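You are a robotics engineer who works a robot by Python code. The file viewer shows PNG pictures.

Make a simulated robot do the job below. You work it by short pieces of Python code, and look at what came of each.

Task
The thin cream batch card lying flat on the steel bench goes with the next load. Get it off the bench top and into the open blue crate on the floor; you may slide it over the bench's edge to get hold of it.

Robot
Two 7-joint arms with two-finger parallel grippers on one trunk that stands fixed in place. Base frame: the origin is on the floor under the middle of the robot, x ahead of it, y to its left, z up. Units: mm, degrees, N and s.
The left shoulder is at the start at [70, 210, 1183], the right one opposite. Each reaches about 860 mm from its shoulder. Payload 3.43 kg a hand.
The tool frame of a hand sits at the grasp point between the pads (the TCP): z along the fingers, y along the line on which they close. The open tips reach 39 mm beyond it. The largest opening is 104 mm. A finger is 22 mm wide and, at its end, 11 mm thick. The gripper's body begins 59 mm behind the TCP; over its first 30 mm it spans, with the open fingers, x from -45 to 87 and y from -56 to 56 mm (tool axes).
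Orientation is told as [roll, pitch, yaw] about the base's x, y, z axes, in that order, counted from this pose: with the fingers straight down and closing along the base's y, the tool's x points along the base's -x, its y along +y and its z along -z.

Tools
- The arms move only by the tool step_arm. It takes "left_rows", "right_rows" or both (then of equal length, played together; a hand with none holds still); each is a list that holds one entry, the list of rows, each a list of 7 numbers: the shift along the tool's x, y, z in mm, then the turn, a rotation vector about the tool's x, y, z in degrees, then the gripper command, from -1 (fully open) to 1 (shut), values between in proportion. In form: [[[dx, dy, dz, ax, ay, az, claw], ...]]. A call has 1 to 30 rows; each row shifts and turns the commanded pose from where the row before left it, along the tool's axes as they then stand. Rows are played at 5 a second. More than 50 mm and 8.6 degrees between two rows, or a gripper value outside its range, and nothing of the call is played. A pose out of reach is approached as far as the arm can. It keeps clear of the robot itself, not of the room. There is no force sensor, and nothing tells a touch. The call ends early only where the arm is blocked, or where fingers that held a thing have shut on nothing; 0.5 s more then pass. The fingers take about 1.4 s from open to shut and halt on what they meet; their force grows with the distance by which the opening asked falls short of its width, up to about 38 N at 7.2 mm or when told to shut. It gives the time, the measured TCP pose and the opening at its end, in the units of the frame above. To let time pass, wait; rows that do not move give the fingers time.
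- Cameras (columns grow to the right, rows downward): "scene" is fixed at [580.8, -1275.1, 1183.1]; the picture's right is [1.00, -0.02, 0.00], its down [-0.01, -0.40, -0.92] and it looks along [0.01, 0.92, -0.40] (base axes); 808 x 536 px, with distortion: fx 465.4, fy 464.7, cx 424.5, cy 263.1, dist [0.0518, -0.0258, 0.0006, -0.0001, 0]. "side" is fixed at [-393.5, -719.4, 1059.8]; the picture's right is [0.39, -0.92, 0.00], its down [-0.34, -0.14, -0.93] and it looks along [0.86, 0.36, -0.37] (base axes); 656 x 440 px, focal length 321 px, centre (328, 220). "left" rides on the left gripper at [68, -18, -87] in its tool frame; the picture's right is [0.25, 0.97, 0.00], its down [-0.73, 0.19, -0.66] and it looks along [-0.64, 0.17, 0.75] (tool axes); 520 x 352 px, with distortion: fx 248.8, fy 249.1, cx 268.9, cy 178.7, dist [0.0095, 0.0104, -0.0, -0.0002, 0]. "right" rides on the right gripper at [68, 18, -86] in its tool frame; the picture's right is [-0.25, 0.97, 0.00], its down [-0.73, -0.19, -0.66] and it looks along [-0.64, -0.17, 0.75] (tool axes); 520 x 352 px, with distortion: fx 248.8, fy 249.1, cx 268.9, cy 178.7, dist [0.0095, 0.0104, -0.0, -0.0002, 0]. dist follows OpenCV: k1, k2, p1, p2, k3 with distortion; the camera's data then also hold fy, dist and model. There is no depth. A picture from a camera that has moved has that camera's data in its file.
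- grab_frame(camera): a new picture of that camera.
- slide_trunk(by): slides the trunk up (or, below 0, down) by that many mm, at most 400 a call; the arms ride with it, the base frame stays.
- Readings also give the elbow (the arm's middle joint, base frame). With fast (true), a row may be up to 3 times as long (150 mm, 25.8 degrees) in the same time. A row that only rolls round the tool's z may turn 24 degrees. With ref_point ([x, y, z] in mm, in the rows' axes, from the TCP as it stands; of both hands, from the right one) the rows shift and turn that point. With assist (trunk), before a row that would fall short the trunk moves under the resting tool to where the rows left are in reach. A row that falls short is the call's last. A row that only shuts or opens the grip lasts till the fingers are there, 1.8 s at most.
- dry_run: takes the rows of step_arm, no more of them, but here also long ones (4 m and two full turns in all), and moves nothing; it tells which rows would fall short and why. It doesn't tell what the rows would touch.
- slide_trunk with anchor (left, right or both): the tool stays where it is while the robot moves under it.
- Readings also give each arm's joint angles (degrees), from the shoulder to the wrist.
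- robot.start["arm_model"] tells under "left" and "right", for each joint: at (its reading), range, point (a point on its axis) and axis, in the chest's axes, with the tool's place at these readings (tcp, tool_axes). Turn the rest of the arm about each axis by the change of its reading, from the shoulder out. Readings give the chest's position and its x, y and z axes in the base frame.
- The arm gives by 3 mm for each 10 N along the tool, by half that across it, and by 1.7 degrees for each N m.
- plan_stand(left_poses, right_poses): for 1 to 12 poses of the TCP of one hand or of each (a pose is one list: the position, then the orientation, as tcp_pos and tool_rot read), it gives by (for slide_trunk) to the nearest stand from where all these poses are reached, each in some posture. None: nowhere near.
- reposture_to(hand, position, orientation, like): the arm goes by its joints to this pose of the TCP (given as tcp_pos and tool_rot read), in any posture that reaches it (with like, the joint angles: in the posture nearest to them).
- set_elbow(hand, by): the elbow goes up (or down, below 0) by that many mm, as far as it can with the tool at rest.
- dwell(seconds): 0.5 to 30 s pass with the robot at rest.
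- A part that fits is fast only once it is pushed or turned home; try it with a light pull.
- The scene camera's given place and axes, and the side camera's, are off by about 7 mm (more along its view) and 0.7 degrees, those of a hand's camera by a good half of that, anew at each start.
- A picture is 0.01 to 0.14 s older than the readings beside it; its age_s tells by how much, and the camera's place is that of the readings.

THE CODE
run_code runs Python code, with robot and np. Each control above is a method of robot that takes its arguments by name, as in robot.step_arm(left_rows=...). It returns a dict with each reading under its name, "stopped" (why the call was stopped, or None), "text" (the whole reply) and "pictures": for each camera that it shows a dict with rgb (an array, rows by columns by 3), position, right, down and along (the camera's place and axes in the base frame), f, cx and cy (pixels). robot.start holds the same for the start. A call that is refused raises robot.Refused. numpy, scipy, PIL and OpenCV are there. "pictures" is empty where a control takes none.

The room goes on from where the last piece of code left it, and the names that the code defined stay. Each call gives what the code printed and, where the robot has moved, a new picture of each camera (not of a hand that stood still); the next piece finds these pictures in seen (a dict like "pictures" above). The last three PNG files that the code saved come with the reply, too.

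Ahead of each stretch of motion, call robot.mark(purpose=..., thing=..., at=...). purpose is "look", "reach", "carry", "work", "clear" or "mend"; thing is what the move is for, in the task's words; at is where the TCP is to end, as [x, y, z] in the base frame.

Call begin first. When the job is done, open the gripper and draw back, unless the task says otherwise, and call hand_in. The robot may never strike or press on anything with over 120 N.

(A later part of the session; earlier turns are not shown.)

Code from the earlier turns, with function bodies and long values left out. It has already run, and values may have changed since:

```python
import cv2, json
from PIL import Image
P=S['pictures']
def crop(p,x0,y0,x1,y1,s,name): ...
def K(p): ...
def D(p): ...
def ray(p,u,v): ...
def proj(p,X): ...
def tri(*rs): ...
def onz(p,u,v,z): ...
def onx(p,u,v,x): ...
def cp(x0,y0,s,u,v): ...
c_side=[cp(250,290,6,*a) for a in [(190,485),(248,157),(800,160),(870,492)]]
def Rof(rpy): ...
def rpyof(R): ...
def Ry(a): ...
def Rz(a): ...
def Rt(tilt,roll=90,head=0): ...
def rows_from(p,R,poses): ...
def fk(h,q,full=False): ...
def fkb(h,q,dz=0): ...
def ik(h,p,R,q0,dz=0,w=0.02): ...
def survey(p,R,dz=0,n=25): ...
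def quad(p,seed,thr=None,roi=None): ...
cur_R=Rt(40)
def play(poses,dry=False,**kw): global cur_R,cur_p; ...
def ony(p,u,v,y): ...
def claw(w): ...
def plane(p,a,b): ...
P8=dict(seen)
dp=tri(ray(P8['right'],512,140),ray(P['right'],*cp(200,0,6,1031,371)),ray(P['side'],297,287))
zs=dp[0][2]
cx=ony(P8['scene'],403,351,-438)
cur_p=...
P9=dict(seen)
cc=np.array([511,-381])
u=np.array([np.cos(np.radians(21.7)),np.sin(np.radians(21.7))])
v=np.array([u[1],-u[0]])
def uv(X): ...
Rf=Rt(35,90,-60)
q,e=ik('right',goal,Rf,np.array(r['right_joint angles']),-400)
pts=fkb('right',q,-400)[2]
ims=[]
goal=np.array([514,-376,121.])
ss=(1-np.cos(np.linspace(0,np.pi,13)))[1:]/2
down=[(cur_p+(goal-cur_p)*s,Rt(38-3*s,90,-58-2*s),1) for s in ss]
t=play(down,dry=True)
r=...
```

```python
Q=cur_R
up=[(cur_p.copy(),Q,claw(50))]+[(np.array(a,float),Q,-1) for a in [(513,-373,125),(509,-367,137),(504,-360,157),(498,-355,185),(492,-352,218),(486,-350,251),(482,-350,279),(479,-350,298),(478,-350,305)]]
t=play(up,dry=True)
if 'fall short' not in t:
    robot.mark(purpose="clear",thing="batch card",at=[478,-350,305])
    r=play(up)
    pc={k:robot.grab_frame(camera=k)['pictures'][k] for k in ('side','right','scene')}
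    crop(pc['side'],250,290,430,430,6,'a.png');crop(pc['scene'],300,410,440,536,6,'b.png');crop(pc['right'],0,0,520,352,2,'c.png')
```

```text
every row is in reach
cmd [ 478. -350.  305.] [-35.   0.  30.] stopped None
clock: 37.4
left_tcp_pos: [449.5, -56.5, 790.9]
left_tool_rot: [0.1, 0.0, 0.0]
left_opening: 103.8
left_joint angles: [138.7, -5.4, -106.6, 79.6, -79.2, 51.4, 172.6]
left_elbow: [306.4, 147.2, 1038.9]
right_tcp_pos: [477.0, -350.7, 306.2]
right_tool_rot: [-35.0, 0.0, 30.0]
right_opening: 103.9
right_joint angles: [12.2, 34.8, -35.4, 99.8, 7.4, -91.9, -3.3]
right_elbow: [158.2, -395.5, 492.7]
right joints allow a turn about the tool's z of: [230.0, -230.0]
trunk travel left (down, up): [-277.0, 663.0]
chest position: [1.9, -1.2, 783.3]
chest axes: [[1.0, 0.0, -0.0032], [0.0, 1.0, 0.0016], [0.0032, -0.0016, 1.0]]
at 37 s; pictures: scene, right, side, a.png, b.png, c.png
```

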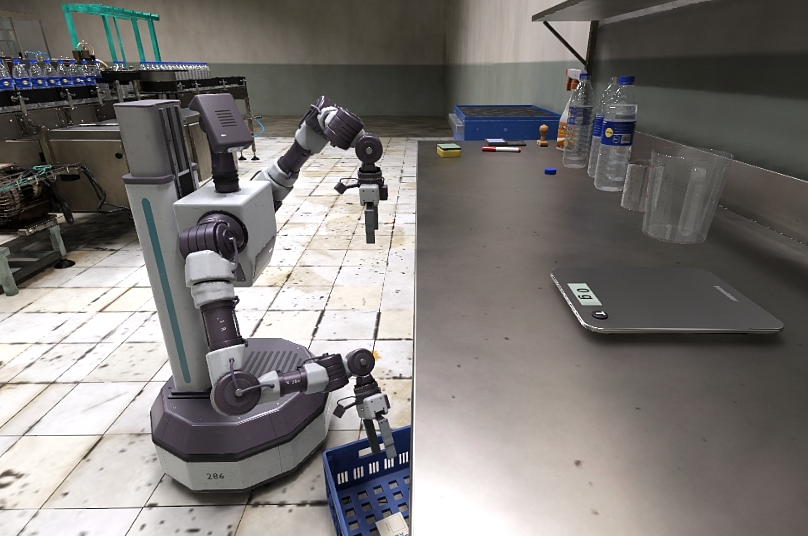

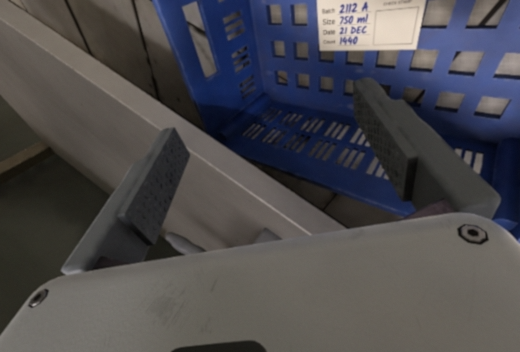

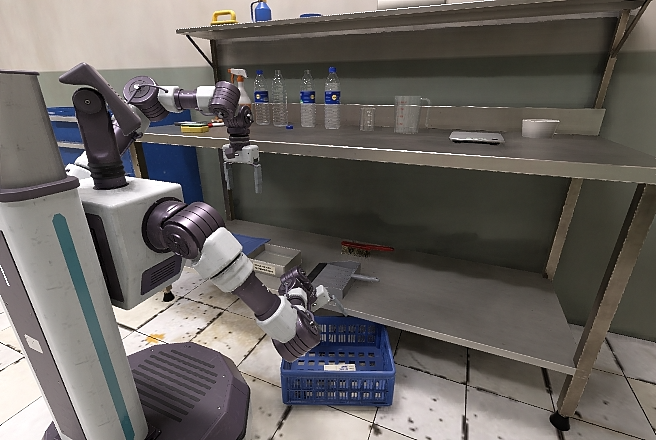

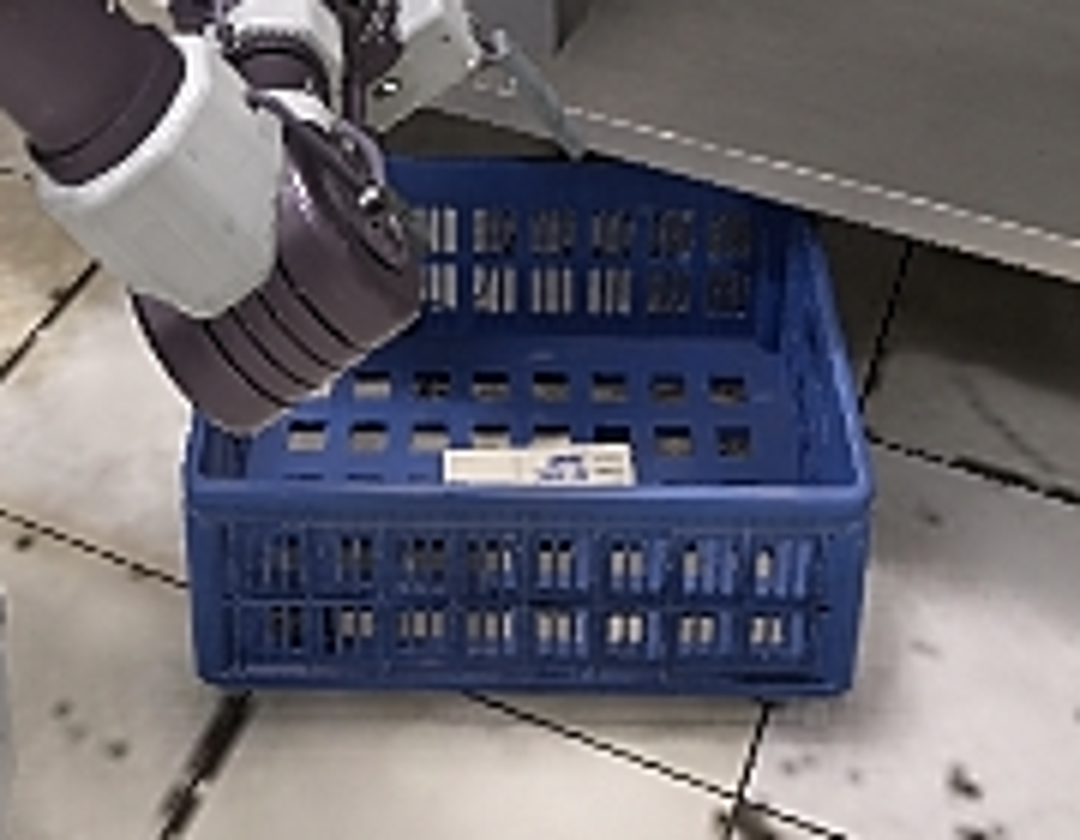

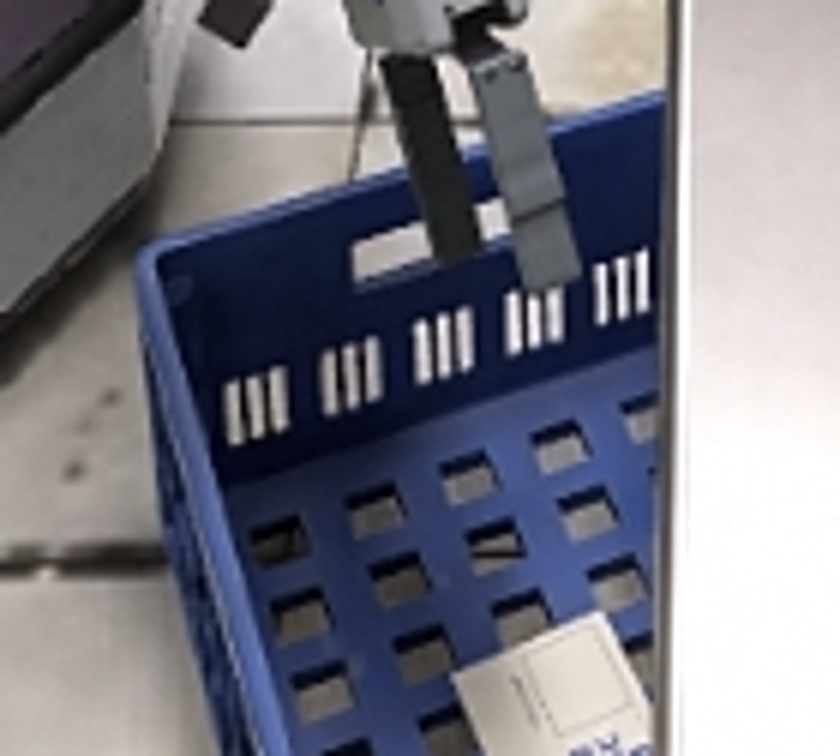

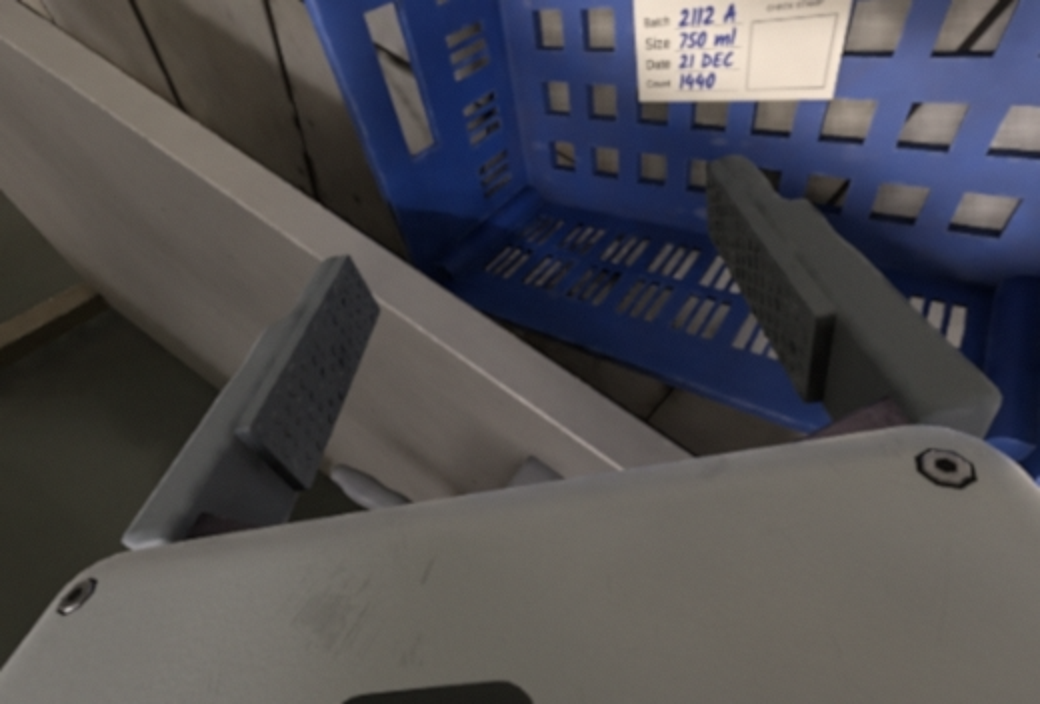

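Request:
hand_in()

```text
Handed in.
```

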